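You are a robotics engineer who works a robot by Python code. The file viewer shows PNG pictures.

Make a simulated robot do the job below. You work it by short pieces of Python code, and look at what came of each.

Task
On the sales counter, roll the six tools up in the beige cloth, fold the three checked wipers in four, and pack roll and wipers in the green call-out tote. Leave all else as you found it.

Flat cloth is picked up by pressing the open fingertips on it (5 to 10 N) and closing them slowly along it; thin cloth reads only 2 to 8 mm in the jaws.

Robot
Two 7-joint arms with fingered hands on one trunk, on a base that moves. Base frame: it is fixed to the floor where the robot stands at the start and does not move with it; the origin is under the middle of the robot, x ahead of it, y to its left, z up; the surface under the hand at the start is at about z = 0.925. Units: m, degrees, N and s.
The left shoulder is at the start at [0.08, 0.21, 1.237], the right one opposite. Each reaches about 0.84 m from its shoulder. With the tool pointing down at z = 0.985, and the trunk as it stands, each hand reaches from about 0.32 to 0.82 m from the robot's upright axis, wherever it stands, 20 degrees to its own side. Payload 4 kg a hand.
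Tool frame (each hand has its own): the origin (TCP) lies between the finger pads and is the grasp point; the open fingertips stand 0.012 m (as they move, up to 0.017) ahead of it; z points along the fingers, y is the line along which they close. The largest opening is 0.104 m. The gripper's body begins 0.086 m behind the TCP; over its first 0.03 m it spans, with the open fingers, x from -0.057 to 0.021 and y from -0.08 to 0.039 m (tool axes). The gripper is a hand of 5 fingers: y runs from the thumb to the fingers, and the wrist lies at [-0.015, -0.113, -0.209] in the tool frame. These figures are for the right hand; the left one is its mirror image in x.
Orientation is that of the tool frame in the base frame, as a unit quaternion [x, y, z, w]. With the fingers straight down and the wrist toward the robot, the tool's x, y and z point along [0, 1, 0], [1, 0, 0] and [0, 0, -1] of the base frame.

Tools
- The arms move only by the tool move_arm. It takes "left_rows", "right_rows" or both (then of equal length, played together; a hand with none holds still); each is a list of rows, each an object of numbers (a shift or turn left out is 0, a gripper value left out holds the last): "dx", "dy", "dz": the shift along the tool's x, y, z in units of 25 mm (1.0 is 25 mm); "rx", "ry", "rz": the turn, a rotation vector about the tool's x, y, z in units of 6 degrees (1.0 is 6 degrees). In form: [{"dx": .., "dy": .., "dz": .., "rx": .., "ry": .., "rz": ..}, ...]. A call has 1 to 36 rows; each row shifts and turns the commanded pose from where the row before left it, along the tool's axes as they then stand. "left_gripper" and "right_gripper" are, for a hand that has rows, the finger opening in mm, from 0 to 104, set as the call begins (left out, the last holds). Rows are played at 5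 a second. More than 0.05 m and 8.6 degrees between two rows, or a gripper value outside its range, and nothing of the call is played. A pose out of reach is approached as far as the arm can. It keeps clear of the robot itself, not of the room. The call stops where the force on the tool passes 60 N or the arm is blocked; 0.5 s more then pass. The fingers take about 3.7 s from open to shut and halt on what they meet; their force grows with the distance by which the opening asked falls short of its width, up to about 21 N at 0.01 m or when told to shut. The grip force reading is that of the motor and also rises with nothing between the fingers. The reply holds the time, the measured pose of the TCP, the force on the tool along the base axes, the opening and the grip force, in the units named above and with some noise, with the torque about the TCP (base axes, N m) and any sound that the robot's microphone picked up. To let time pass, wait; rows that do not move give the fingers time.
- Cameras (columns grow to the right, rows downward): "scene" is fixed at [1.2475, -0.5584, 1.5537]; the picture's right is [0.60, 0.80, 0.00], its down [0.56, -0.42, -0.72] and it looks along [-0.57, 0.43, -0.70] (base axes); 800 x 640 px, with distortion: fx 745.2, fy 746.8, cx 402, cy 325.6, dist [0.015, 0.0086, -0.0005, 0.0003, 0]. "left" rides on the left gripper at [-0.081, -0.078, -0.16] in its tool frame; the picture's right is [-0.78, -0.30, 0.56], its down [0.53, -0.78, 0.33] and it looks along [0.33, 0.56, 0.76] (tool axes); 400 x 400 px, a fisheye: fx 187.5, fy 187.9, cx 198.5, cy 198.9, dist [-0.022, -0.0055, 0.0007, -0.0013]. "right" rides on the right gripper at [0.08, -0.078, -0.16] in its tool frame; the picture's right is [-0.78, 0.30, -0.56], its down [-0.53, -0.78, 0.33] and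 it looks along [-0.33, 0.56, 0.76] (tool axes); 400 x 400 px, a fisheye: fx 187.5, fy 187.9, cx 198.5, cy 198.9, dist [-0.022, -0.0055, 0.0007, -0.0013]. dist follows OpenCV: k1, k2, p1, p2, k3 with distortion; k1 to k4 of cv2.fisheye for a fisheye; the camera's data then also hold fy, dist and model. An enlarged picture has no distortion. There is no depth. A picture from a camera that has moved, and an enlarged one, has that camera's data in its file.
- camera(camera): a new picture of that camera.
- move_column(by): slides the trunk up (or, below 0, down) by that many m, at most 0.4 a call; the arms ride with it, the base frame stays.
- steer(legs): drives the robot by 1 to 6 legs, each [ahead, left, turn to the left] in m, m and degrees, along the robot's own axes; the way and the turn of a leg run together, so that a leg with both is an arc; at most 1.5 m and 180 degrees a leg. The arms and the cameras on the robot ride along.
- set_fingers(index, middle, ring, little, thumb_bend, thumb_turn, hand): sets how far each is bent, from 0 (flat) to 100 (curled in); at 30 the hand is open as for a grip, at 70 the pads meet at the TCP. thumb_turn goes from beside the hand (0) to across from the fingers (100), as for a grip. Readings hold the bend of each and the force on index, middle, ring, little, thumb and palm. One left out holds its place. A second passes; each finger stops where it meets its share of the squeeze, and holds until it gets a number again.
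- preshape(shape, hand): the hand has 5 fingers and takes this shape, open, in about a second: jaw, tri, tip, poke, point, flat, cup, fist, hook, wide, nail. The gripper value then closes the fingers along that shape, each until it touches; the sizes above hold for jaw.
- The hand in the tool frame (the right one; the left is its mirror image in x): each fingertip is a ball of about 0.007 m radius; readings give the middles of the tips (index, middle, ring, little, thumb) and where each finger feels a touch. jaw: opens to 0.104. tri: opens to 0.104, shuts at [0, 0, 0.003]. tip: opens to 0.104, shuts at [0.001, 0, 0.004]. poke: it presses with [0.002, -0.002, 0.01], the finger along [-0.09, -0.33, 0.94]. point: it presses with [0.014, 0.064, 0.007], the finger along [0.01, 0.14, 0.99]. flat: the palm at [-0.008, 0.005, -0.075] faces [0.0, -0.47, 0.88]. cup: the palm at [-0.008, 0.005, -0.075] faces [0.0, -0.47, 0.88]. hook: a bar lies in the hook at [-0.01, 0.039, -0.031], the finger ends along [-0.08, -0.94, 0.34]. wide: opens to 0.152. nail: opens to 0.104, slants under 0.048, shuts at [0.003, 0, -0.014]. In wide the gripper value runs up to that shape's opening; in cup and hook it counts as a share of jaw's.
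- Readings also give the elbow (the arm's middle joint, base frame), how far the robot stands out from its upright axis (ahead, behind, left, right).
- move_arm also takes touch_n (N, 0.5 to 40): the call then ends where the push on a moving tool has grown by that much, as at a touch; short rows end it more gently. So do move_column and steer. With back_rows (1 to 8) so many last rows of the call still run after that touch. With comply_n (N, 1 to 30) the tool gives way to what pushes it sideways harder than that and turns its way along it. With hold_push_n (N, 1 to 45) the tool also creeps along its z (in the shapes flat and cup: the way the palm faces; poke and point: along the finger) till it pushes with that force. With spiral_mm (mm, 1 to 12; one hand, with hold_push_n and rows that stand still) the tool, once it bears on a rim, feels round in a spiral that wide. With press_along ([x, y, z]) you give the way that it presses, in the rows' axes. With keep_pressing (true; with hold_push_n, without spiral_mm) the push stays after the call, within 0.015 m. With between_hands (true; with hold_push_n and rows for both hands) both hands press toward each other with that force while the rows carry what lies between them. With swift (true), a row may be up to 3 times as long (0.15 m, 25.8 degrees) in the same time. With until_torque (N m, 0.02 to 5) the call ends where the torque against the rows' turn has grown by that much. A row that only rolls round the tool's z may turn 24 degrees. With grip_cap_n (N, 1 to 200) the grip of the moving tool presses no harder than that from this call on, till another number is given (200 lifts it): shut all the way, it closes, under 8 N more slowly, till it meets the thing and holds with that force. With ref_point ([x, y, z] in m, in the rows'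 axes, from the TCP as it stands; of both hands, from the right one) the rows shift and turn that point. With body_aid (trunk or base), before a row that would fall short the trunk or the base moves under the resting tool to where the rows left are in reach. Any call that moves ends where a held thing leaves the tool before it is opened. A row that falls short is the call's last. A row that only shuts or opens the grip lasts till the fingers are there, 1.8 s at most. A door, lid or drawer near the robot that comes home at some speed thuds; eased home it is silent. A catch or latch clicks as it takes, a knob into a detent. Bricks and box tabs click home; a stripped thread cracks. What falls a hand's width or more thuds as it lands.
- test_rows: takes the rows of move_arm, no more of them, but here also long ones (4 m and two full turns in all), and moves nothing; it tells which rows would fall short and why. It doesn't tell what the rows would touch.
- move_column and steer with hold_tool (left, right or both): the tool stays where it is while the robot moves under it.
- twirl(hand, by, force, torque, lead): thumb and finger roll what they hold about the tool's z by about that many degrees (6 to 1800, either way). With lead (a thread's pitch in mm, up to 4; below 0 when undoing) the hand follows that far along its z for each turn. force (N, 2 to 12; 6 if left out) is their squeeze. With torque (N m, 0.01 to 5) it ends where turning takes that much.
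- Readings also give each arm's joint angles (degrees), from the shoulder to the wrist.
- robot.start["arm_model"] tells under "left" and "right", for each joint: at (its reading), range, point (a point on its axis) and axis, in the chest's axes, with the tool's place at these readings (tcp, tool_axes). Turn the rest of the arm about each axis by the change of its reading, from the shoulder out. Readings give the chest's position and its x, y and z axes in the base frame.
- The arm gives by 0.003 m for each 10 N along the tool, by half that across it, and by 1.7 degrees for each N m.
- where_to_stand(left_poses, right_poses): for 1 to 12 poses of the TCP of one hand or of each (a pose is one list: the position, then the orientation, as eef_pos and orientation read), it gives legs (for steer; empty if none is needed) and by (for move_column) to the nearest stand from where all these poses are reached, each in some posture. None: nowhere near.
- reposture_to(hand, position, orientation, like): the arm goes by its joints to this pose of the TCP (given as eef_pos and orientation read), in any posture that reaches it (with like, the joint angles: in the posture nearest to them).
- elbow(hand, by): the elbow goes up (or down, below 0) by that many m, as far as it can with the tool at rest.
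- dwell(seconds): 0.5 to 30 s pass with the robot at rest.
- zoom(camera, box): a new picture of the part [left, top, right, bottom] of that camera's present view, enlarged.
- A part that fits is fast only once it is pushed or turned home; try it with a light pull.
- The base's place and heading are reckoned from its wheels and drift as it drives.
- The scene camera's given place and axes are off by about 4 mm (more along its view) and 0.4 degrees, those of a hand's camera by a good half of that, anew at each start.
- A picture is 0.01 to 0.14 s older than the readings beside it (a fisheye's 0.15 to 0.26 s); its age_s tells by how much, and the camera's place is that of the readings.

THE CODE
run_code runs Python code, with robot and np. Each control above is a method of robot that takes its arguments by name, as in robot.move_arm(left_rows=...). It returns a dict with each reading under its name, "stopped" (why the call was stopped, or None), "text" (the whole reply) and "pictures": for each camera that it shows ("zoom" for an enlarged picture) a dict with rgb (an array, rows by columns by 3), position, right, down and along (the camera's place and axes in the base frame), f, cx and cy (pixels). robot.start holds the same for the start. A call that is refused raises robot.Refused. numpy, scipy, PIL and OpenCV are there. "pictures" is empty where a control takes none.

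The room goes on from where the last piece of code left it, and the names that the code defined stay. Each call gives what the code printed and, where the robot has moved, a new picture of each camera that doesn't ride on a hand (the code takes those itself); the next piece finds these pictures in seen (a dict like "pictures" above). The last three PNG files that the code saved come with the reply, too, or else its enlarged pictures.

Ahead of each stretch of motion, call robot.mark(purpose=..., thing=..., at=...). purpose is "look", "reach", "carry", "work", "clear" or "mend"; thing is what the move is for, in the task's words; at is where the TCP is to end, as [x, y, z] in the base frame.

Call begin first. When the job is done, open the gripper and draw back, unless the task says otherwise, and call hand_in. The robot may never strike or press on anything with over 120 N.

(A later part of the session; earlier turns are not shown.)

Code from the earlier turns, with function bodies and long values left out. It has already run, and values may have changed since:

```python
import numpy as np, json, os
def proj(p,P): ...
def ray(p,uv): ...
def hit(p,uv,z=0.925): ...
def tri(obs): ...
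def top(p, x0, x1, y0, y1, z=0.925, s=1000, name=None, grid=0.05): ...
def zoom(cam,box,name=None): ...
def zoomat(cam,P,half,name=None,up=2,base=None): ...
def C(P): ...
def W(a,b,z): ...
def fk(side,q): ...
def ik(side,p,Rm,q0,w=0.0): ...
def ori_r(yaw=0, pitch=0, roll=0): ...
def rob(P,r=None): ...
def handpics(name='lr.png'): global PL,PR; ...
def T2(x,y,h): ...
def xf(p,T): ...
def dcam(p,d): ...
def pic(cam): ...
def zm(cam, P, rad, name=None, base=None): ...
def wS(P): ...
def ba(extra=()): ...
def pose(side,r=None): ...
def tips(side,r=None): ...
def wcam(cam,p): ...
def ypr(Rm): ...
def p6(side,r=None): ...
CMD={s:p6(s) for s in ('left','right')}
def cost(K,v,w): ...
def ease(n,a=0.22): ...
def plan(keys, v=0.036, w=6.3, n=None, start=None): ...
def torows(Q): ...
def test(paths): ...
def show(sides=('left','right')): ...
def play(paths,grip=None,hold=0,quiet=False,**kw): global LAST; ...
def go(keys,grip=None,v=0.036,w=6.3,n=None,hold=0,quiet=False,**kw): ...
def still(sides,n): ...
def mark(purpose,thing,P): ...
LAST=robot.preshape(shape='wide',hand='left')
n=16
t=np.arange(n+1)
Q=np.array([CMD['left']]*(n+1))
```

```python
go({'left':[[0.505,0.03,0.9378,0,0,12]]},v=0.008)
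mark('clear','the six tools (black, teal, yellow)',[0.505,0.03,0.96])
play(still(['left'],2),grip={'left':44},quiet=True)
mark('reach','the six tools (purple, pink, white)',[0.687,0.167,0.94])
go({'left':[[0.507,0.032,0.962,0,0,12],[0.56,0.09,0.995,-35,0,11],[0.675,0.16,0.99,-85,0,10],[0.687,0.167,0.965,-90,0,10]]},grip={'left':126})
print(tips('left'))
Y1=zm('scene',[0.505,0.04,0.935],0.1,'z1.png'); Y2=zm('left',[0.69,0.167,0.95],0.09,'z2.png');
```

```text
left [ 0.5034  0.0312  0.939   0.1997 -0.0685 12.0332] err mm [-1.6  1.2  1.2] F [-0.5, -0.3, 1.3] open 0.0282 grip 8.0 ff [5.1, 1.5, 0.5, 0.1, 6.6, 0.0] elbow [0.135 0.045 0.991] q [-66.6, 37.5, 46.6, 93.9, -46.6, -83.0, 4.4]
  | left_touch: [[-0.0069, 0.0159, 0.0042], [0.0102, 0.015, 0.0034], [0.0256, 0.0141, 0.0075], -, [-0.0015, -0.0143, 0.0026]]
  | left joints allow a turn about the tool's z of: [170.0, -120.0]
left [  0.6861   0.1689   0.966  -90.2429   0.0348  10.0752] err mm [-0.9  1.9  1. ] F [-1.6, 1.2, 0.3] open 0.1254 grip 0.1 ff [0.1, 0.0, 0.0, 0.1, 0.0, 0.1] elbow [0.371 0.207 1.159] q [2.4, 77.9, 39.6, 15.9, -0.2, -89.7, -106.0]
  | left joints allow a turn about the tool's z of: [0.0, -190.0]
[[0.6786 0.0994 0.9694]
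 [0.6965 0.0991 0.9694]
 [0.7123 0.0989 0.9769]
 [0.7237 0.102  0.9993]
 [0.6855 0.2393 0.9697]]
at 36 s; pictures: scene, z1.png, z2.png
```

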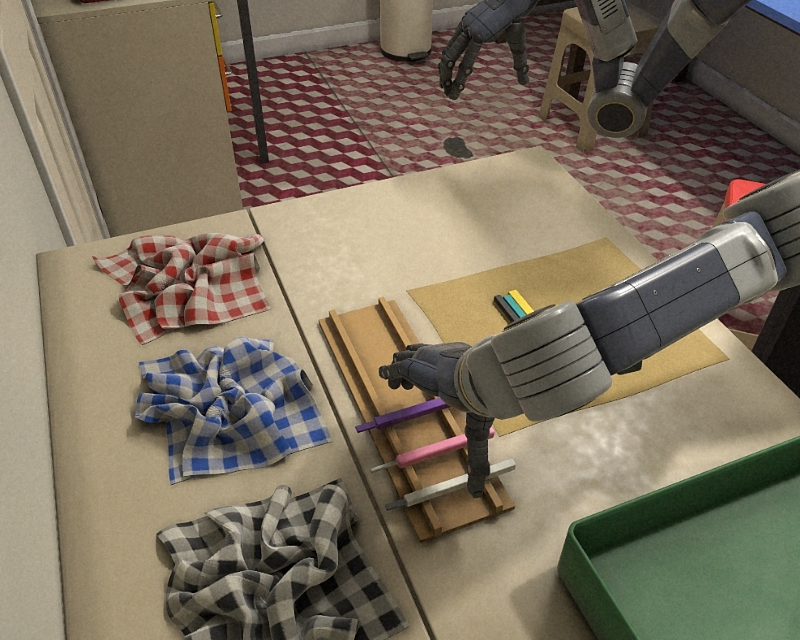

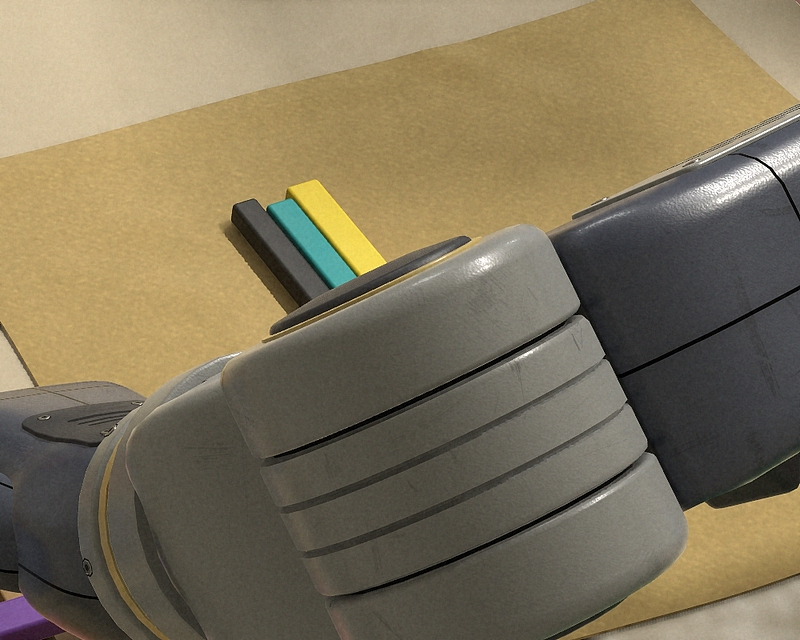

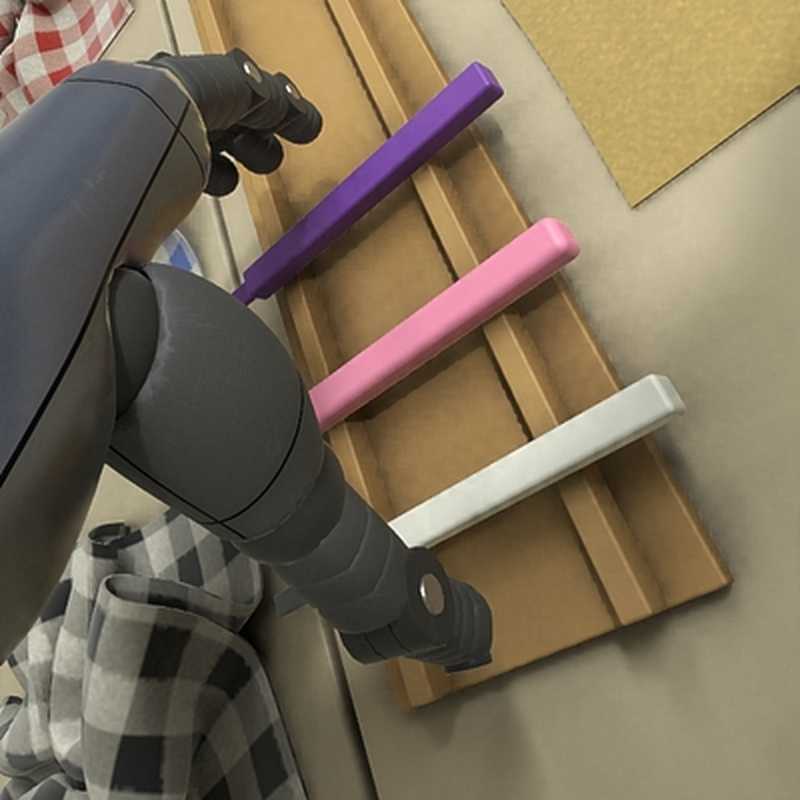

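```python
go({'left':[[0.688,0.166,0.9398,-90,0,10]]},v=0.012,quiet=True)
mark('work','the six tools (gather purple, pink, white)',[0.688,0.203,0.947])
n=21; t=np.arange(n+1)
Q=np.array([CMD['left']]*(n+1))
Q[:,1]=np.interp(t,[0,13,21],[0.166,0.203,0.203])
Q[:,2]=np.interp(t,[0,5,8,21],[0.9398,0.9455,0.9468,0.9468])
play({'left':Q},grip={'left':0},grip_cap_n=8)
print(tips('left'))
zm('scene',[0.69,0.2,0.96],0.1,'z1.png'); zm('left',[0.69,0.2,0.95],0.08,'z2.png');
```

```text
left [  0.6877   0.2035   0.9474 -90.257    0.1948  10.0968] err mm [-0.3  0.5  0.6] F [-2.0, 0.4, -0.9] open 0.0233 grip 7.5 ff [5.6, 2.1, 1.2, 0.1, 8.8, 0.1] elbow [0.372 0.243 1.174] q [9.5, 80.7, 38.8, 4.1, 0.1, -84.6, -109.6]
  | left_touch: [[-0.006, 0.011, 0.0036], [0.0109, 0.0104, 0.0032], [0.0272, 0.0084, 0.0021], -, [0.0004, -0.0205, 0.0028]]
  | left joints allow a turn about the tool's z of: [0.0, -190.0]
[[0.6824 0.1871 0.9423]
 [0.6993 0.1874 0.9454]
 [0.7154 0.1878 0.9525]
 [0.7278 0.1915 0.9666]
 [0.6874 0.2292 0.9441]]
at 42 s; pictures: scene, z1.png, z2.png
```

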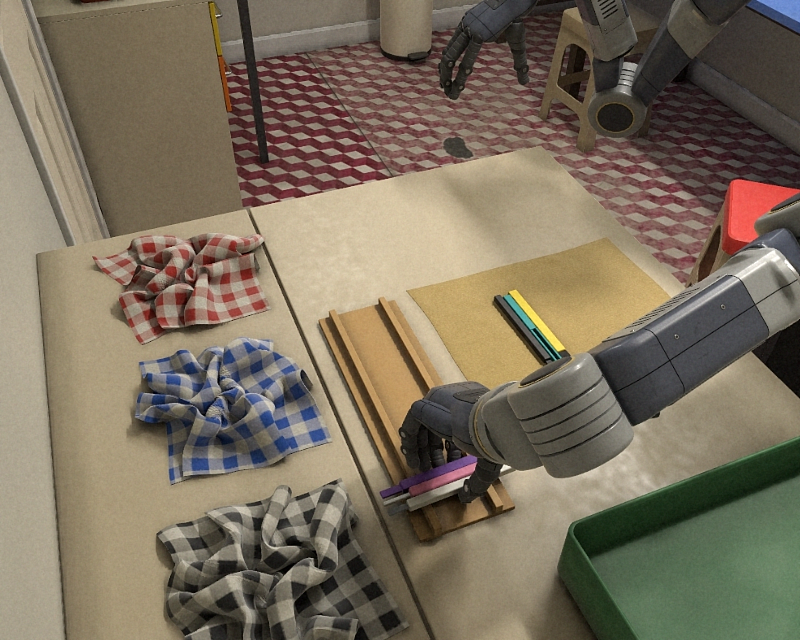

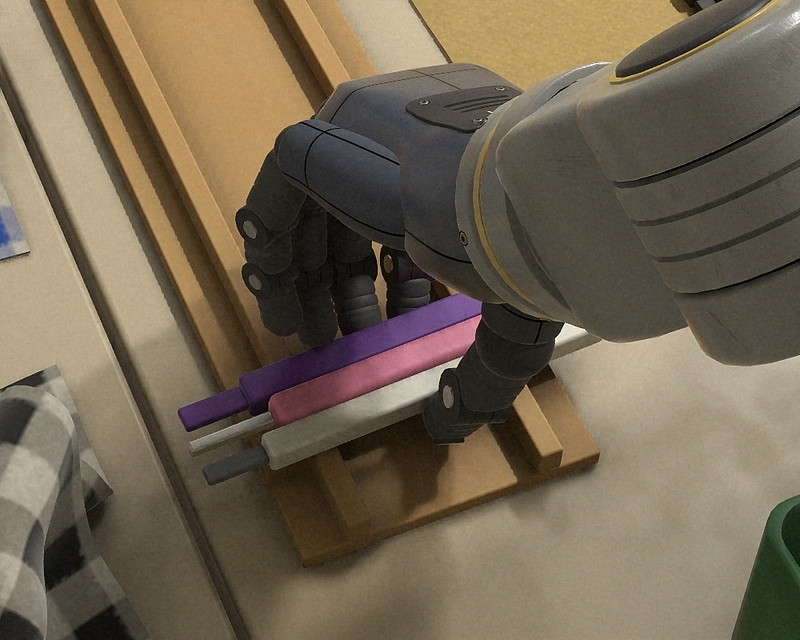

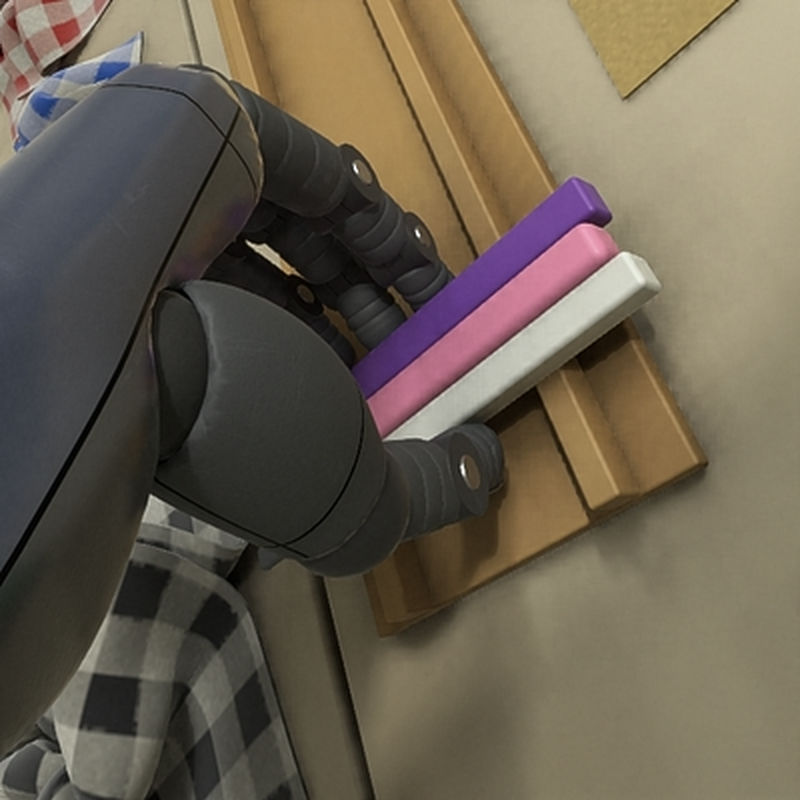

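```python
z=zm('scene',[0.505,0.04,0.935],0.1); top(z,0.46,0.56,-0.06,0.14,z=0.9355,s=5000,name='t_s.png',grid=0.01)
mark('carry','the six tools (purple, pink, white)',[0.511,0.03,0.945])
go({'left':[[0.686,0.202,0.965,-90,0,10],[0.65,0.17,0.98,-80,0,10],[0.535,0.05,0.978,-12,0,10],[0.511,0.03,0.958,0,0,11]]},v=0.028)
print(tips('left'))
Y1=zm('scene',[0.505,0.04,0.945],0.1,'z1.png'); Y2=zm('left',[0.505,0.03,0.945],0.09,'z2.png');
```

```text
left [ 0.51    0.0298  0.9591  0.0551  0.3943 11.0478] err mm [-1.  -0.2  1.1] F [-0.7, 0.8, 0.7] open 0.0231 grip 7.8 ff [5.2, 2.1, 0.8, 0.1, 8.2, 0.1] elbow [0.142 0.031 1.003] q [-66.0, 41.2, 47.4, 94.3, -47.8, -83.6, 1.6]
  | left_touch: [[-0.0055, 0.011, 0.0039], [0.0108, 0.0106, 0.0026], [0.027, 0.0101, 0.0015], -, [0.0, -0.0206, 0.0031]]
  | left joints allow a turn about the tool's z of: [90.0, -120.0]
[[0.5265 0.0246 0.954 ]
 [0.526  0.0415 0.9573]
 [0.5246 0.0555 0.9642]
 [0.5218 0.0696 0.979 ]
 [0.4845 0.0306 0.9562]]
at 49 s; pictures: scene, t_s.png, z1.png, z2.png
```

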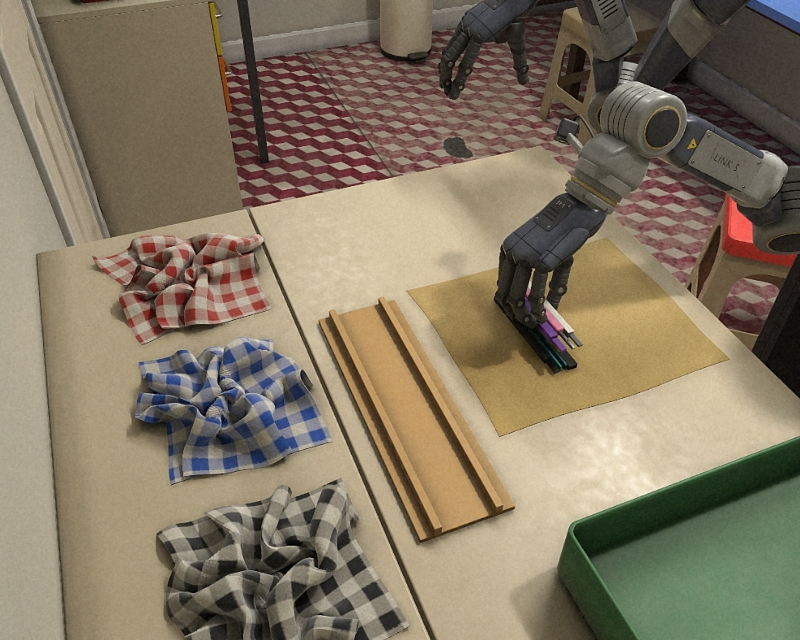

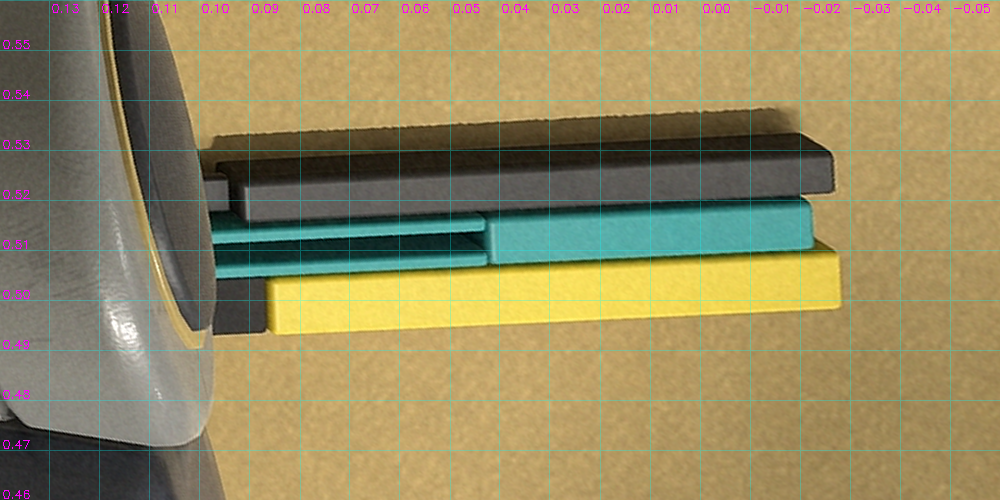

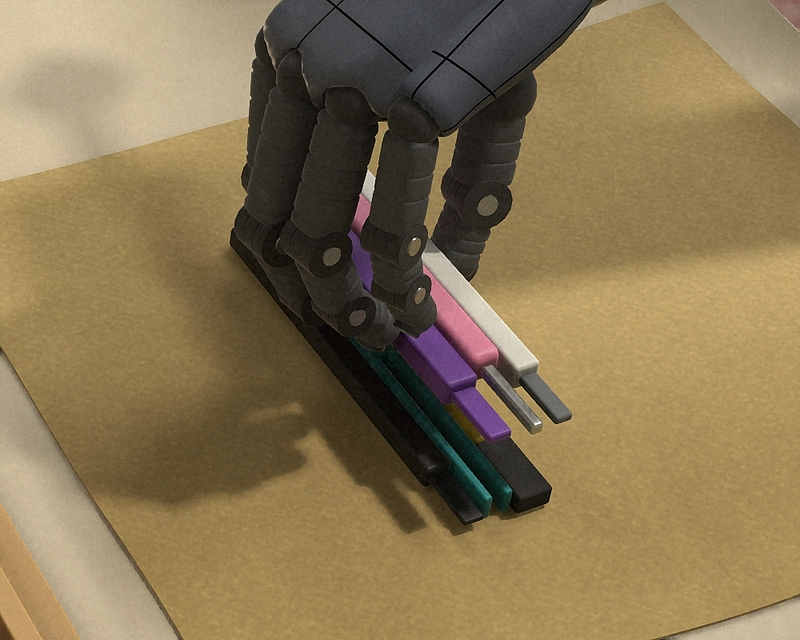

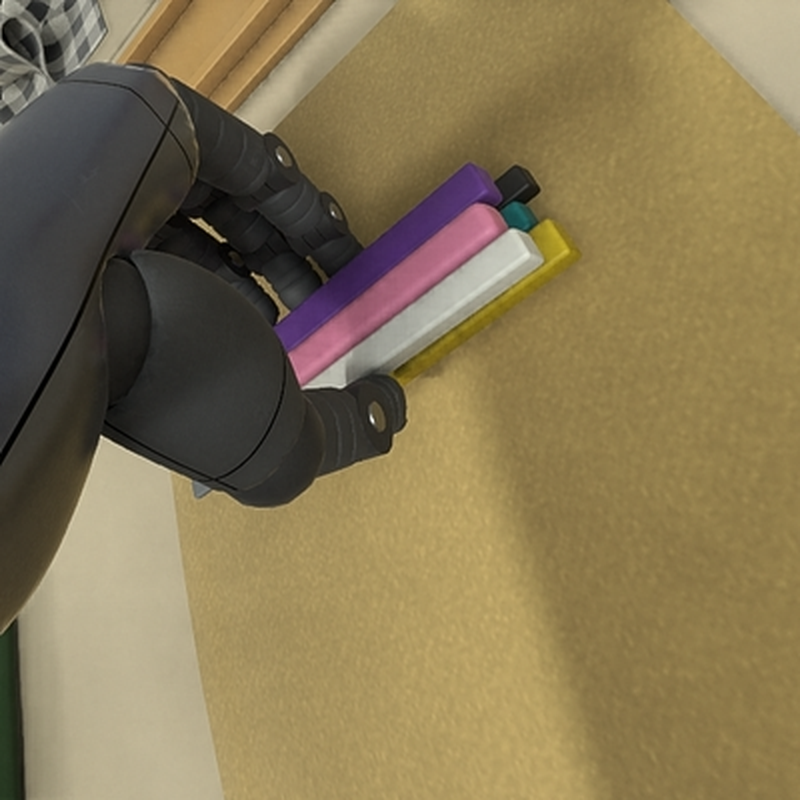

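```python
go({'left':[[0.517,0.031,0.95,1.3,0,10.3],[0.5172,0.031,0.9415,1.3,0,10]]},v=0.007)
mark('clear','the six tools (purple, pink, white)',[0.53,0.05,0.985])
play(still(['left'],2),grip={'left':46},quiet=True)
go({'left':[[0.518,0.033,0.965,1,0,9],[0.56,0.10,0.985,0,0,2],[0.592,0.14,0.965,0,0,0]]},v=0.03)
Y1=zm('scene',[0.51,0.04,0.935],0.1,'z1.png'); Y2=zm('left',[0.53,0.06,0.935],0.12,'z2.png');
top(zm('scene',[0.47,0.04,0.925],0.2),0.28,0.68,-0.14,0.22,z=0.9265,s=2500,name='t_s.png',grid=0.02);
```

```text
left [ 0.5164  0.0309  0.9425  1.2668 -0.0355  9.8202] err mm [-0.8 -0.1  1. ] F [-1.1, 0.1, 1.1] open 0.022 grip 7.7 ff [5.0, 2.2, 0.9, 0.1, 8.3, 0.0] elbow [0.143 0.035 1.   ] q [-65.3, 40.2, 48.4, 92.3, -46.5, -81.4, 3.9]
  | left_touch: [[-0.0061, 0.011, 0.0035], [0.011, 0.0102, 0.0022], [0.027, 0.0106, 0.0016], -, [0.0005, -0.0201, 0.0043]]
  | left joints allow a turn about the tool's z of: [100.0, -120.0]
left [ 0.591   0.1401  0.9658 -0.0743 -0.0833 -0.2424] err mm [-1.   0.1  0.8] F [-0.8, 1.8, -0.2] open 0.0438 grip 0.0 ff [0.1, 0.0, 0.1, 0.0, 0.0, 0.0] elbow [0.233 0.047 1.035] q [-42.1, 49.8, 54.2, 88.3, -30.0, -80.5, -19.6]
  | left joints allow a turn about the tool's z of: [130.0, -130.0]
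at 56 s; pictures: scene, z1.png, z2.png, t_s.png
```

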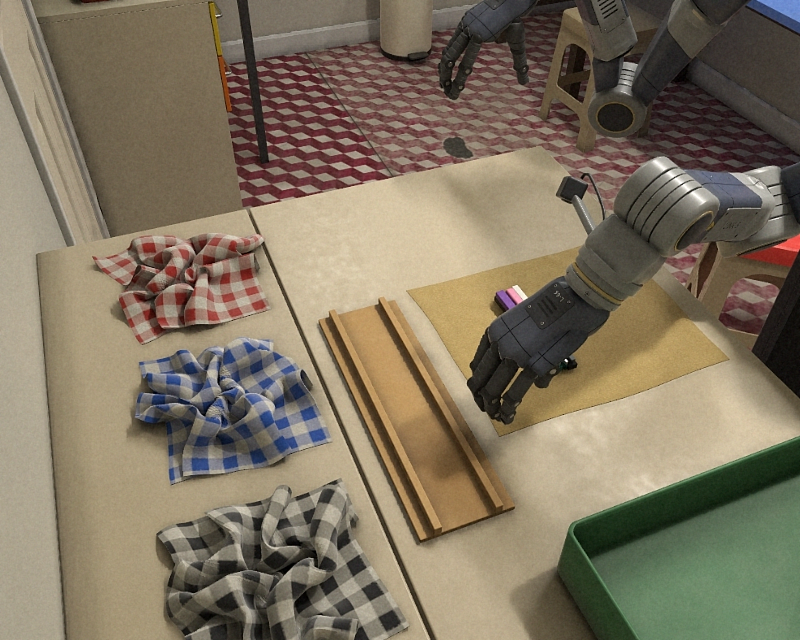

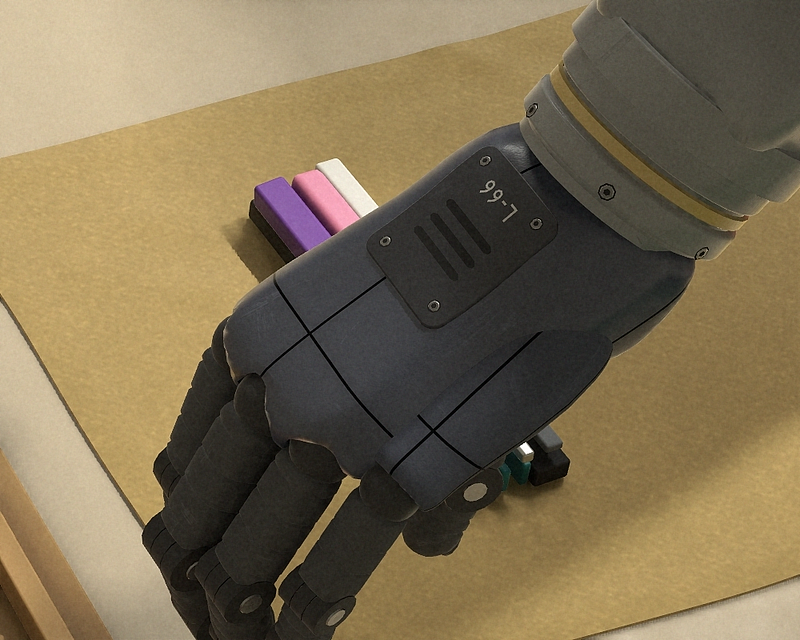

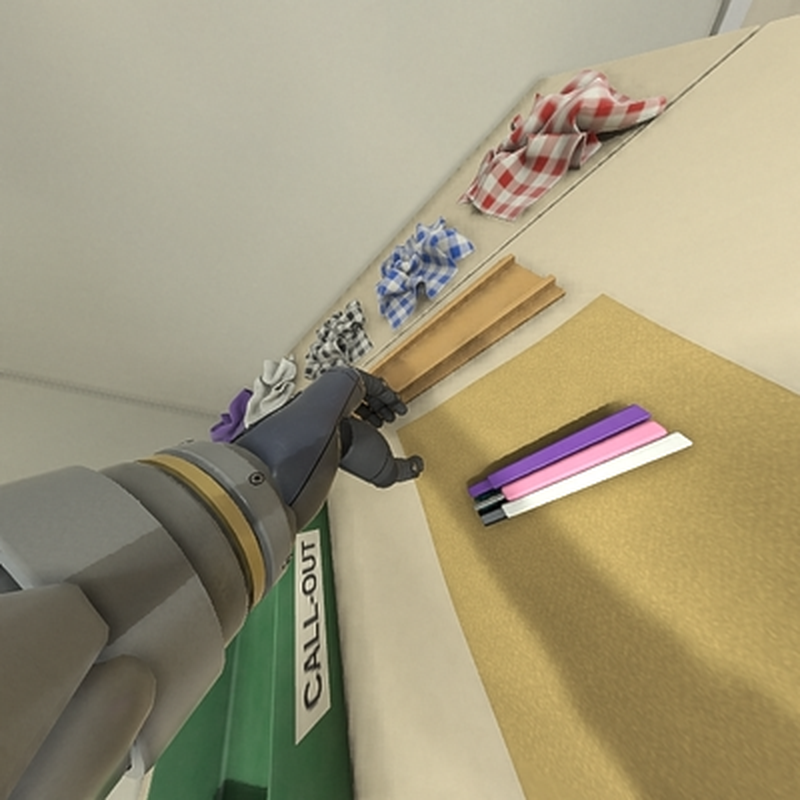

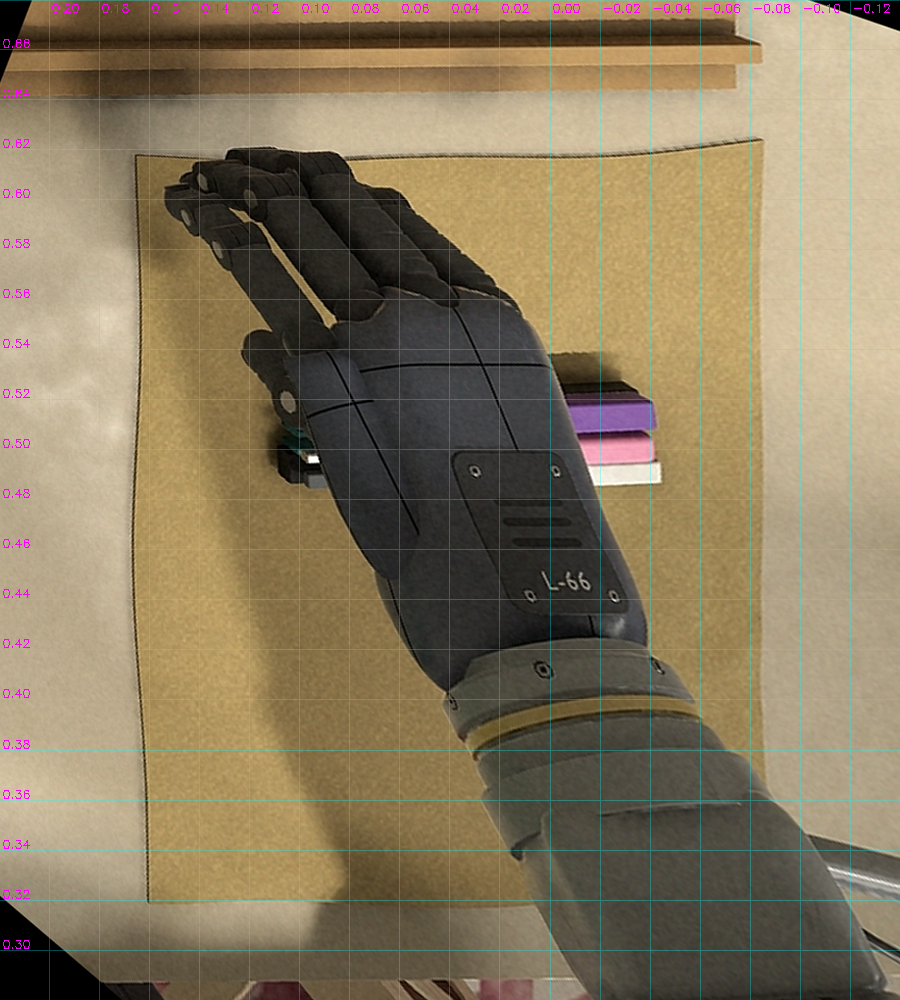

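```python
mark('reach','the beige cloth (far edge)',[0.586,0.125,0.937])
P=plan({'left':[[0.589,0.135,0.962,-3,1,0],[0.587,0.128,0.953,-7,2,0],[0.586,0.125,0.944,-8,2,0]],
        'right':[[0.50,-0.2,1.02,4,1,0],[0.58,-0.062,0.97,8,2,0],[0.587,-0.052,0.944,8,2,0]]})
test(P)
play(P,grip={'left':36,'right':36})
print(tips('left'),tips('right'))
zm('right',[0.58,-0.03,0.935],0.08,'z1.png'); zm('left',[0.58,0.11,0.935],0.08,'z2.png');
```

```text
every row is in reach
left fingertips at the last pose, as now bent (base frame): [[0.905, -0.154, 0.942], [0.922, -0.161, 0.942], [0.935, -0.167, 0.945], [0.949, -0.176, 0.959], [0.935, -0.101, 0.941]]
right fingertips at the last pose, as now bent (base frame): [[0.751, -0.143, 0.944], [0.734, -0.142, 0.943], [0.717, -0.139, 0.947], [0.702, -0.135, 0.966], [0.759, -0.026, 0.941]]
left [ 0.5849  0.1259  0.9448 -7.7447  1.7531  0.0034] err mm [-1.1  0.9  0.8] F [0.0, -0.2, 1.8] open 0.0367 grip 0.1 ff [0.0, 0.0, 0.0, 0.1, 0.0, 0.1] elbow [0.216 0.054 1.017] q [-43.8, 45.0, 55.2, 89.8, -22.1, -78.5, -25.7]
right [ 0.5863 -0.0513  0.9453  7.7613  1.9511  0.0103] err mm [-0.7  0.7  1.3] F [0.2, -1.4, -0.2] open 0.0365 grip 0.1 ff [0.0, 0.1, 0.0, 0.1, 0.0, 0.0] elbow [ 0.27  -0.261  1.01 ] q [10.0, 43.4, -44.3, 84.8, 12.1, -81.2, 29.3]
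  | left joints allow a turn about the tool's z of: [130.0, -140.0]
  | right joints allow a turn about the tool's z of: [120.0, -120.0]
[[0.6086 0.117  0.9419]
 [0.6119 0.1335 0.9415]
 [0.6146 0.1495 0.944 ]
 [0.6175 0.1636 0.9578]
 [0.5589 0.13   0.9414]] [[ 0.6102 -0.0418  0.9417]
 [ 0.6121 -0.0593  0.9414]
 [ 0.6162 -0.0746  0.9457]
 [ 0.6192 -0.0895  0.9577]
 [ 0.5613 -0.0548  0.9415]]
at 59 s; pictures: scene, z1.png, z2.png
```

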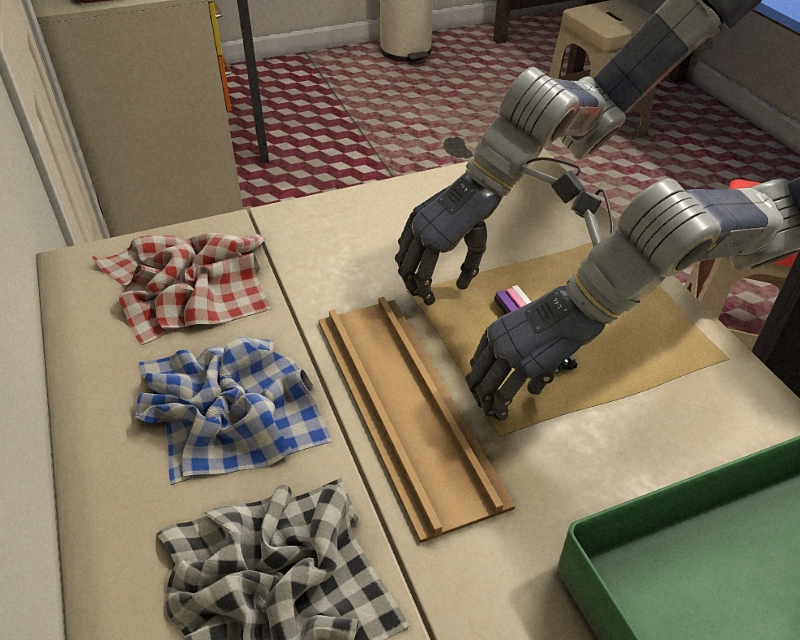

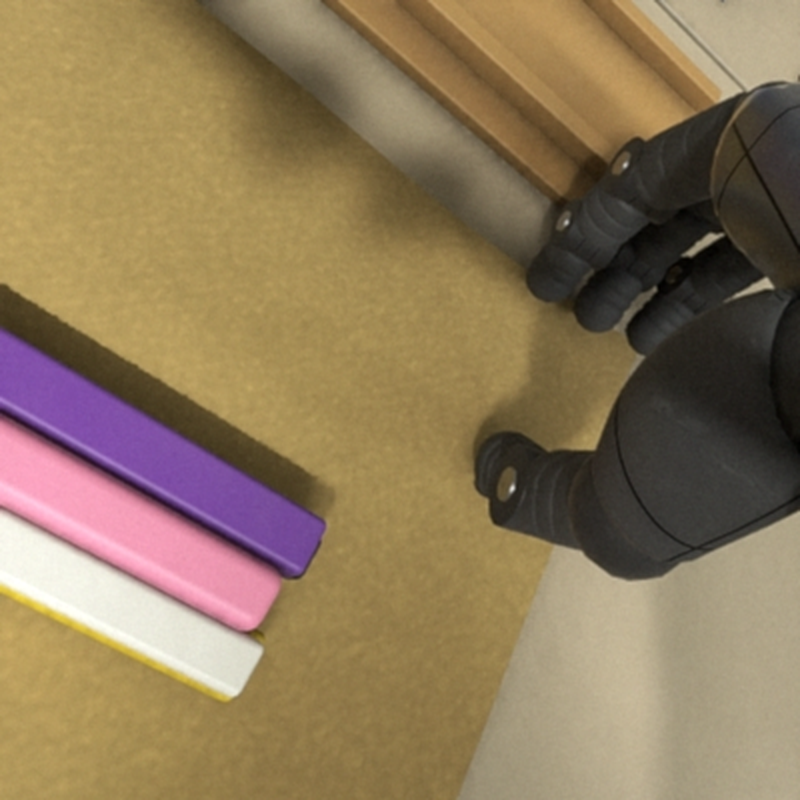

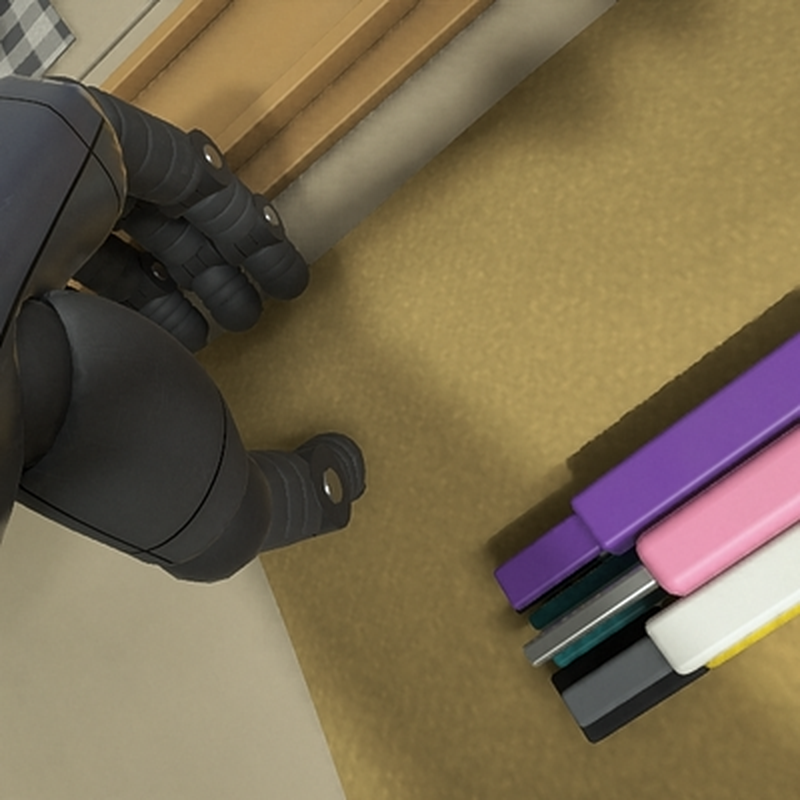

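```python
def sync(*sides):
    for s in sides: CMD[s]=p6(s)
go({'left':[[0.586,0.125,0.938,-8,2,0]],'right':[[0.587,-0.052,0.9375,8,2,0]]},n=2,quiet=True)
play(still(['left','right'],4),hold_push_n=6)
print(tips('left')[:,2],tips('right')[:,2])
```

```text
left [ 0.584   0.1257  0.9383 -7.7451  1.8654  0.0261] err mm [-2.   0.7  0.3] F [-0.3, -1.1, 6.7] open 0.037 grip 0.1 ff [0.0, 0.0, 0.0, 0.1, 0.4, 0.1] elbow [0.213 0.056 1.015] q [-43.9, 44.2, 55.5, 89.2, -21.6, -77.4, -25.4]
right [ 0.5868 -0.0508  0.938   7.7594  1.9438  0.1247] err mm [-0.2  1.2  0.5] F [0.0, 0.2, 7.9] open 0.0352 grip 0.0 ff [0.0, 0.0, 0.0, 0.1, 0.7, 0.0] elbow [ 0.267 -0.259  1.008] q [10.0, 42.8, -44.4, 83.7, 11.8, -79.8, 29.1]
  | left_touch: [-, -, -, -, [-0.0039, -0.029, 0.0123]]
  | right_touch: [-, -, -, -, [0.004, -0.0293, 0.0116]]
  | left joints allow a turn about the tool's z of: [130.0, -140.0]
  | right joints allow a turn about the tool's z of: [120.0, -120.0]
[0.9354 0.935  0.9376 0.9514 0.9348] [0.9345 0.9341 0.9383 0.9503 0.9342]
at 61 s; pictures: scene
```

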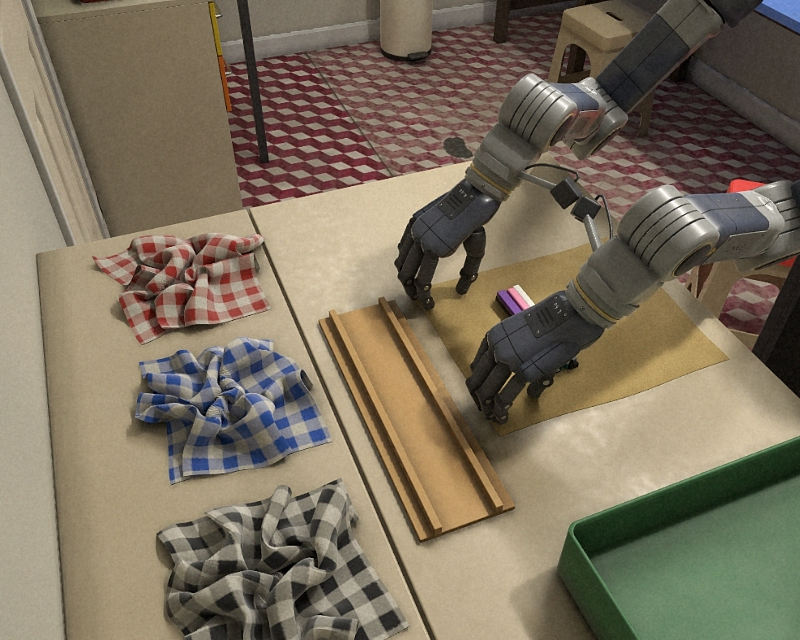

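```python
ks={s:[np.r_[CMD[s][:4],-1,0]] for s in CMD}
go(ks,n=2,hold=3,hold_push_n=6)
print(tips('left')[:,2],tips('right')[:,2])
```

```text
left [ 0.5855  0.1257  0.9382 -7.7441 -0.6071  0.1112] err mm [-0.5  0.7  0.2] F [1.4, 1.0, 6.7] open 0.0352 grip 0.0 ff [0.0, 0.0, 0.0, 0.0, 0.0, 0.0] elbow [0.223 0.055 1.021] q [-42.5, 46.1, 54.5, 87.0, -23.7, -79.3, -25.0]
right [ 0.5869 -0.051   0.9374  7.6474 -0.3505  0.092 ] err mm [-0.1  1.  -0.1] F [0.0, -0.8, 6.4] open 0.037 grip 0.1 ff [0.0, 0.0, 0.0, 0.0, 0.0, 0.0] elbow [ 0.274 -0.258  1.012] q [9.2, 44.2, -43.6, 82.0, 13.5, -81.5, 28.7]
  | left joints allow a turn about the tool's z of: [120.0, -130.0]
  | right joints allow a turn about the tool's z of: [110.0, -110.0]
[0.9342 0.9339 0.9364 0.9502 0.9359] [0.9329 0.9325 0.9367 0.9487 0.9347]
at 63 s; pictures: scene
```

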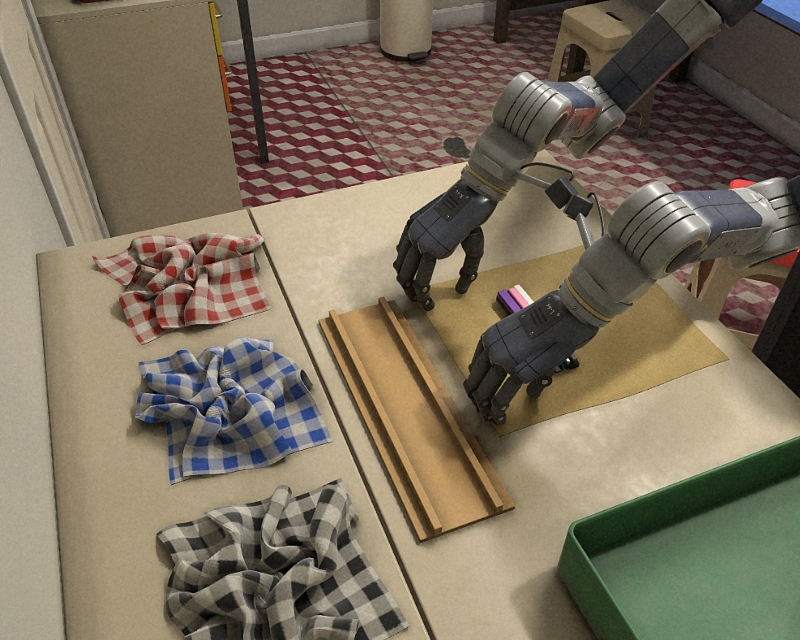

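```python
mark('work','the beige cloth (pinch its edge)',[0.586,0.125,0.937])
play(still(['left','right'],11),grip={'left':0,'right':0},hold_push_n=6,grip_cap_n=7)
print(tips('left'),tips('right'))
zm('right',[0.58,-0.03,0.935],0.07,'z1.png'); zm('left',[0.58,0.11,0.935],0.07,'z2.png'); zm('scene',[0.57,0.04,0.935],0.12,'z3.png');
```

```text
left [ 0.585   0.1245  0.938  -7.8573 -0.8089 -0.0473] err mm [-1.  -0.5  0. ] F [-1.1, 1.7, 5.6] open 0.0 grip 6.6 ff [0.0, 0.0, 0.0, 0.0, 0.1, 0.0] elbow [0.223 0.055 1.021] q [-42.4, 46.1, 54.4, 86.8, -23.5, -79.5, -25.1]
right [ 0.5865 -0.0505  0.9376  7.6476 -0.6935  0.0697] err mm [-0.5  1.5  0.1] F [-0.3, 0.0, 5.9] open 0.0 grip 6.9 ff [0.0, 0.0, 0.0, 0.0, 0.0, 0.0] elbow [ 0.275 -0.257  1.013] q [8.9, 44.6, -43.4, 81.6, 13.7, -81.8, 28.7]
  | left joints allow a turn about the tool's z of: [120.0, -130.0]
  | right joints allow a turn about the tool's z of: [110.0, -110.0]
[[0.5875 0.1186 0.9332]
 [0.5856 0.1358 0.9339]
 [0.5884 0.1508 0.937 ]
 [0.5923 0.1668 0.9488]
 [0.5799 0.1246 0.9337]] [[ 0.5895 -0.0444  0.934 ]
 [ 0.5901 -0.0612  0.9337]
 [ 0.59   -0.0774  0.9364]
 [ 0.5929 -0.0927  0.9491]
 [ 0.578  -0.0515  0.9342]]
at 67 s; pictures: scene, z1.png, z2.png, z3.png
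```

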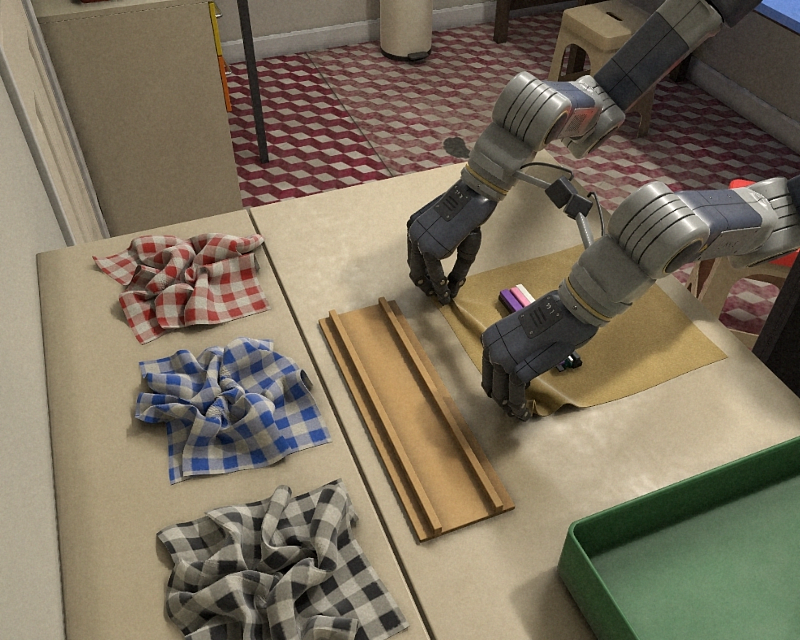

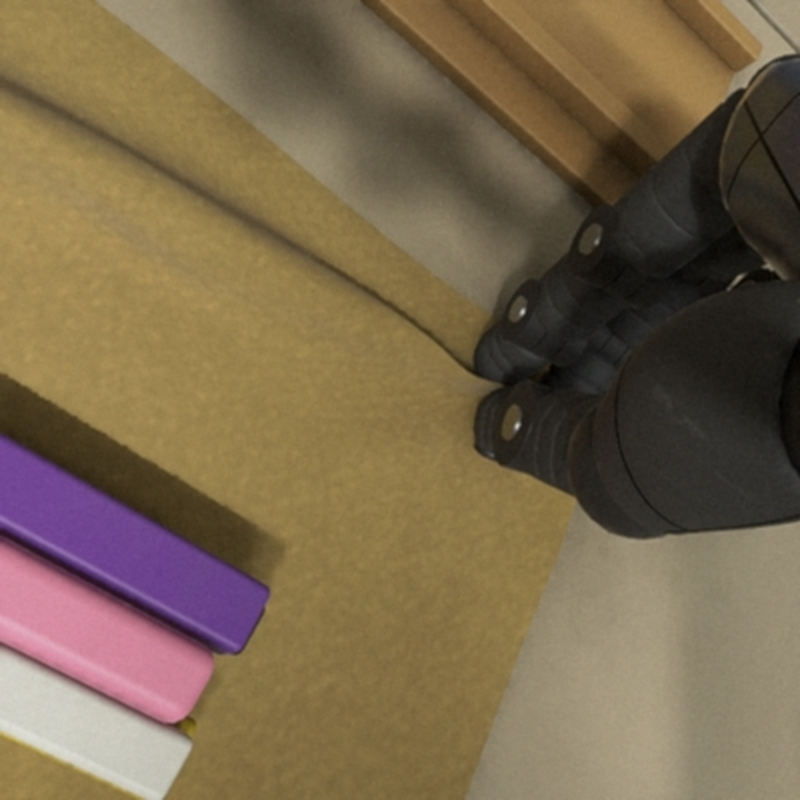

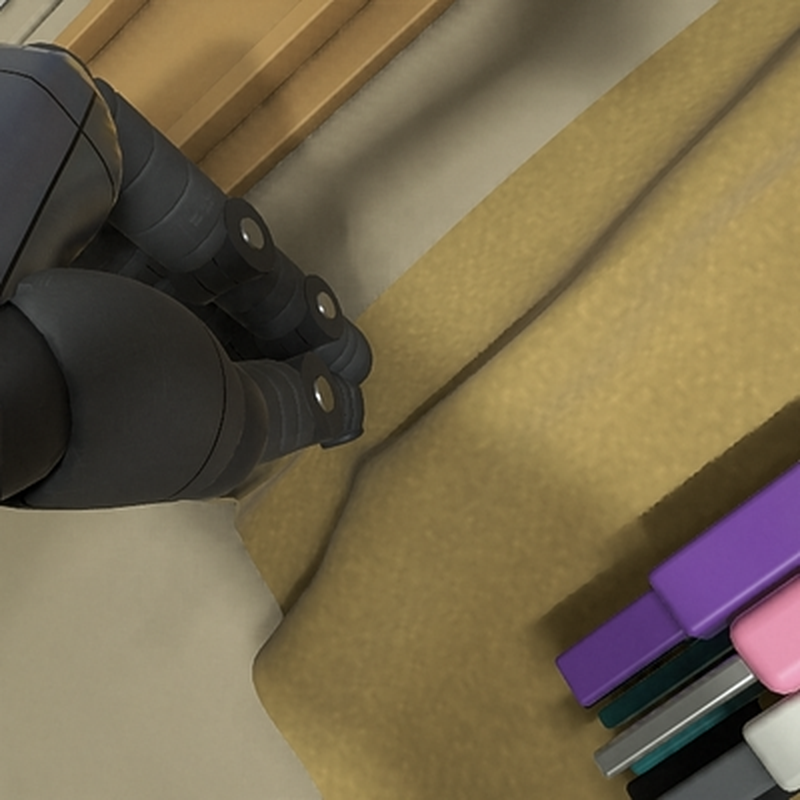

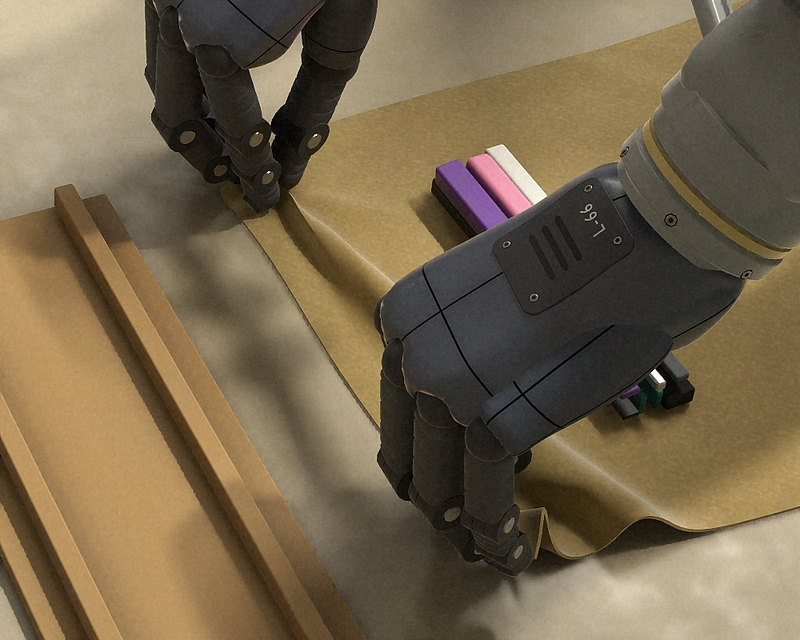

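```python
sync('left','right')
mark('work','the beige cloth (turn its edge over the tools)',[0.578,0.125,0.96])
go({'left':[[0.578,0.125,0.958,-8,3,0]],'right':[[0.579,-0.051,0.958,8,3,0]]},v=0.01)
zm('right',[0.57,-0.03,0.945],0.07,'z1.png'); zm('left',[0.57,0.11,0.945],0.07,'z2.png'); zm('scene',[0.57,0.04,0.945],0.12,'z3.png');
```

```text
left [ 0.578   0.1263  0.9553 -7.86    2.8981  0.121 ] err mm [ 0.   1.3 -2.7] F [-0.6, -0.1, 0.1] open 0.0 grip 3.4 ff [0.0, 0.0, 0.0, 0.0, 0.1, 0.0] elbow [0.212 0.055 1.014] q [-44.5, 44.3, 54.6, 92.8, -21.4, -80.0, -25.6]
right [ 0.5795 -0.052   0.9538  8.1088  2.5372 -0.1895] err mm [ 0.5 -1.  -4.2] F [1.3, -0.9, -1.0] open 0.0 grip 7.2 ff [0.0, 0.0, 0.1, 0.0, 0.0, 0.0] elbow [ 0.267 -0.26   1.008] q [10.3, 42.9, -44.0, 87.4, 11.6, -82.8, 28.9]
  | left joints allow a turn about the tool's z of: [140.0, -150.0]
  | right joints allow a turn about the tool's z of: [130.0, -130.0]
at 69 s; pictures: scene, z1.png, z2.png, z3.png
```

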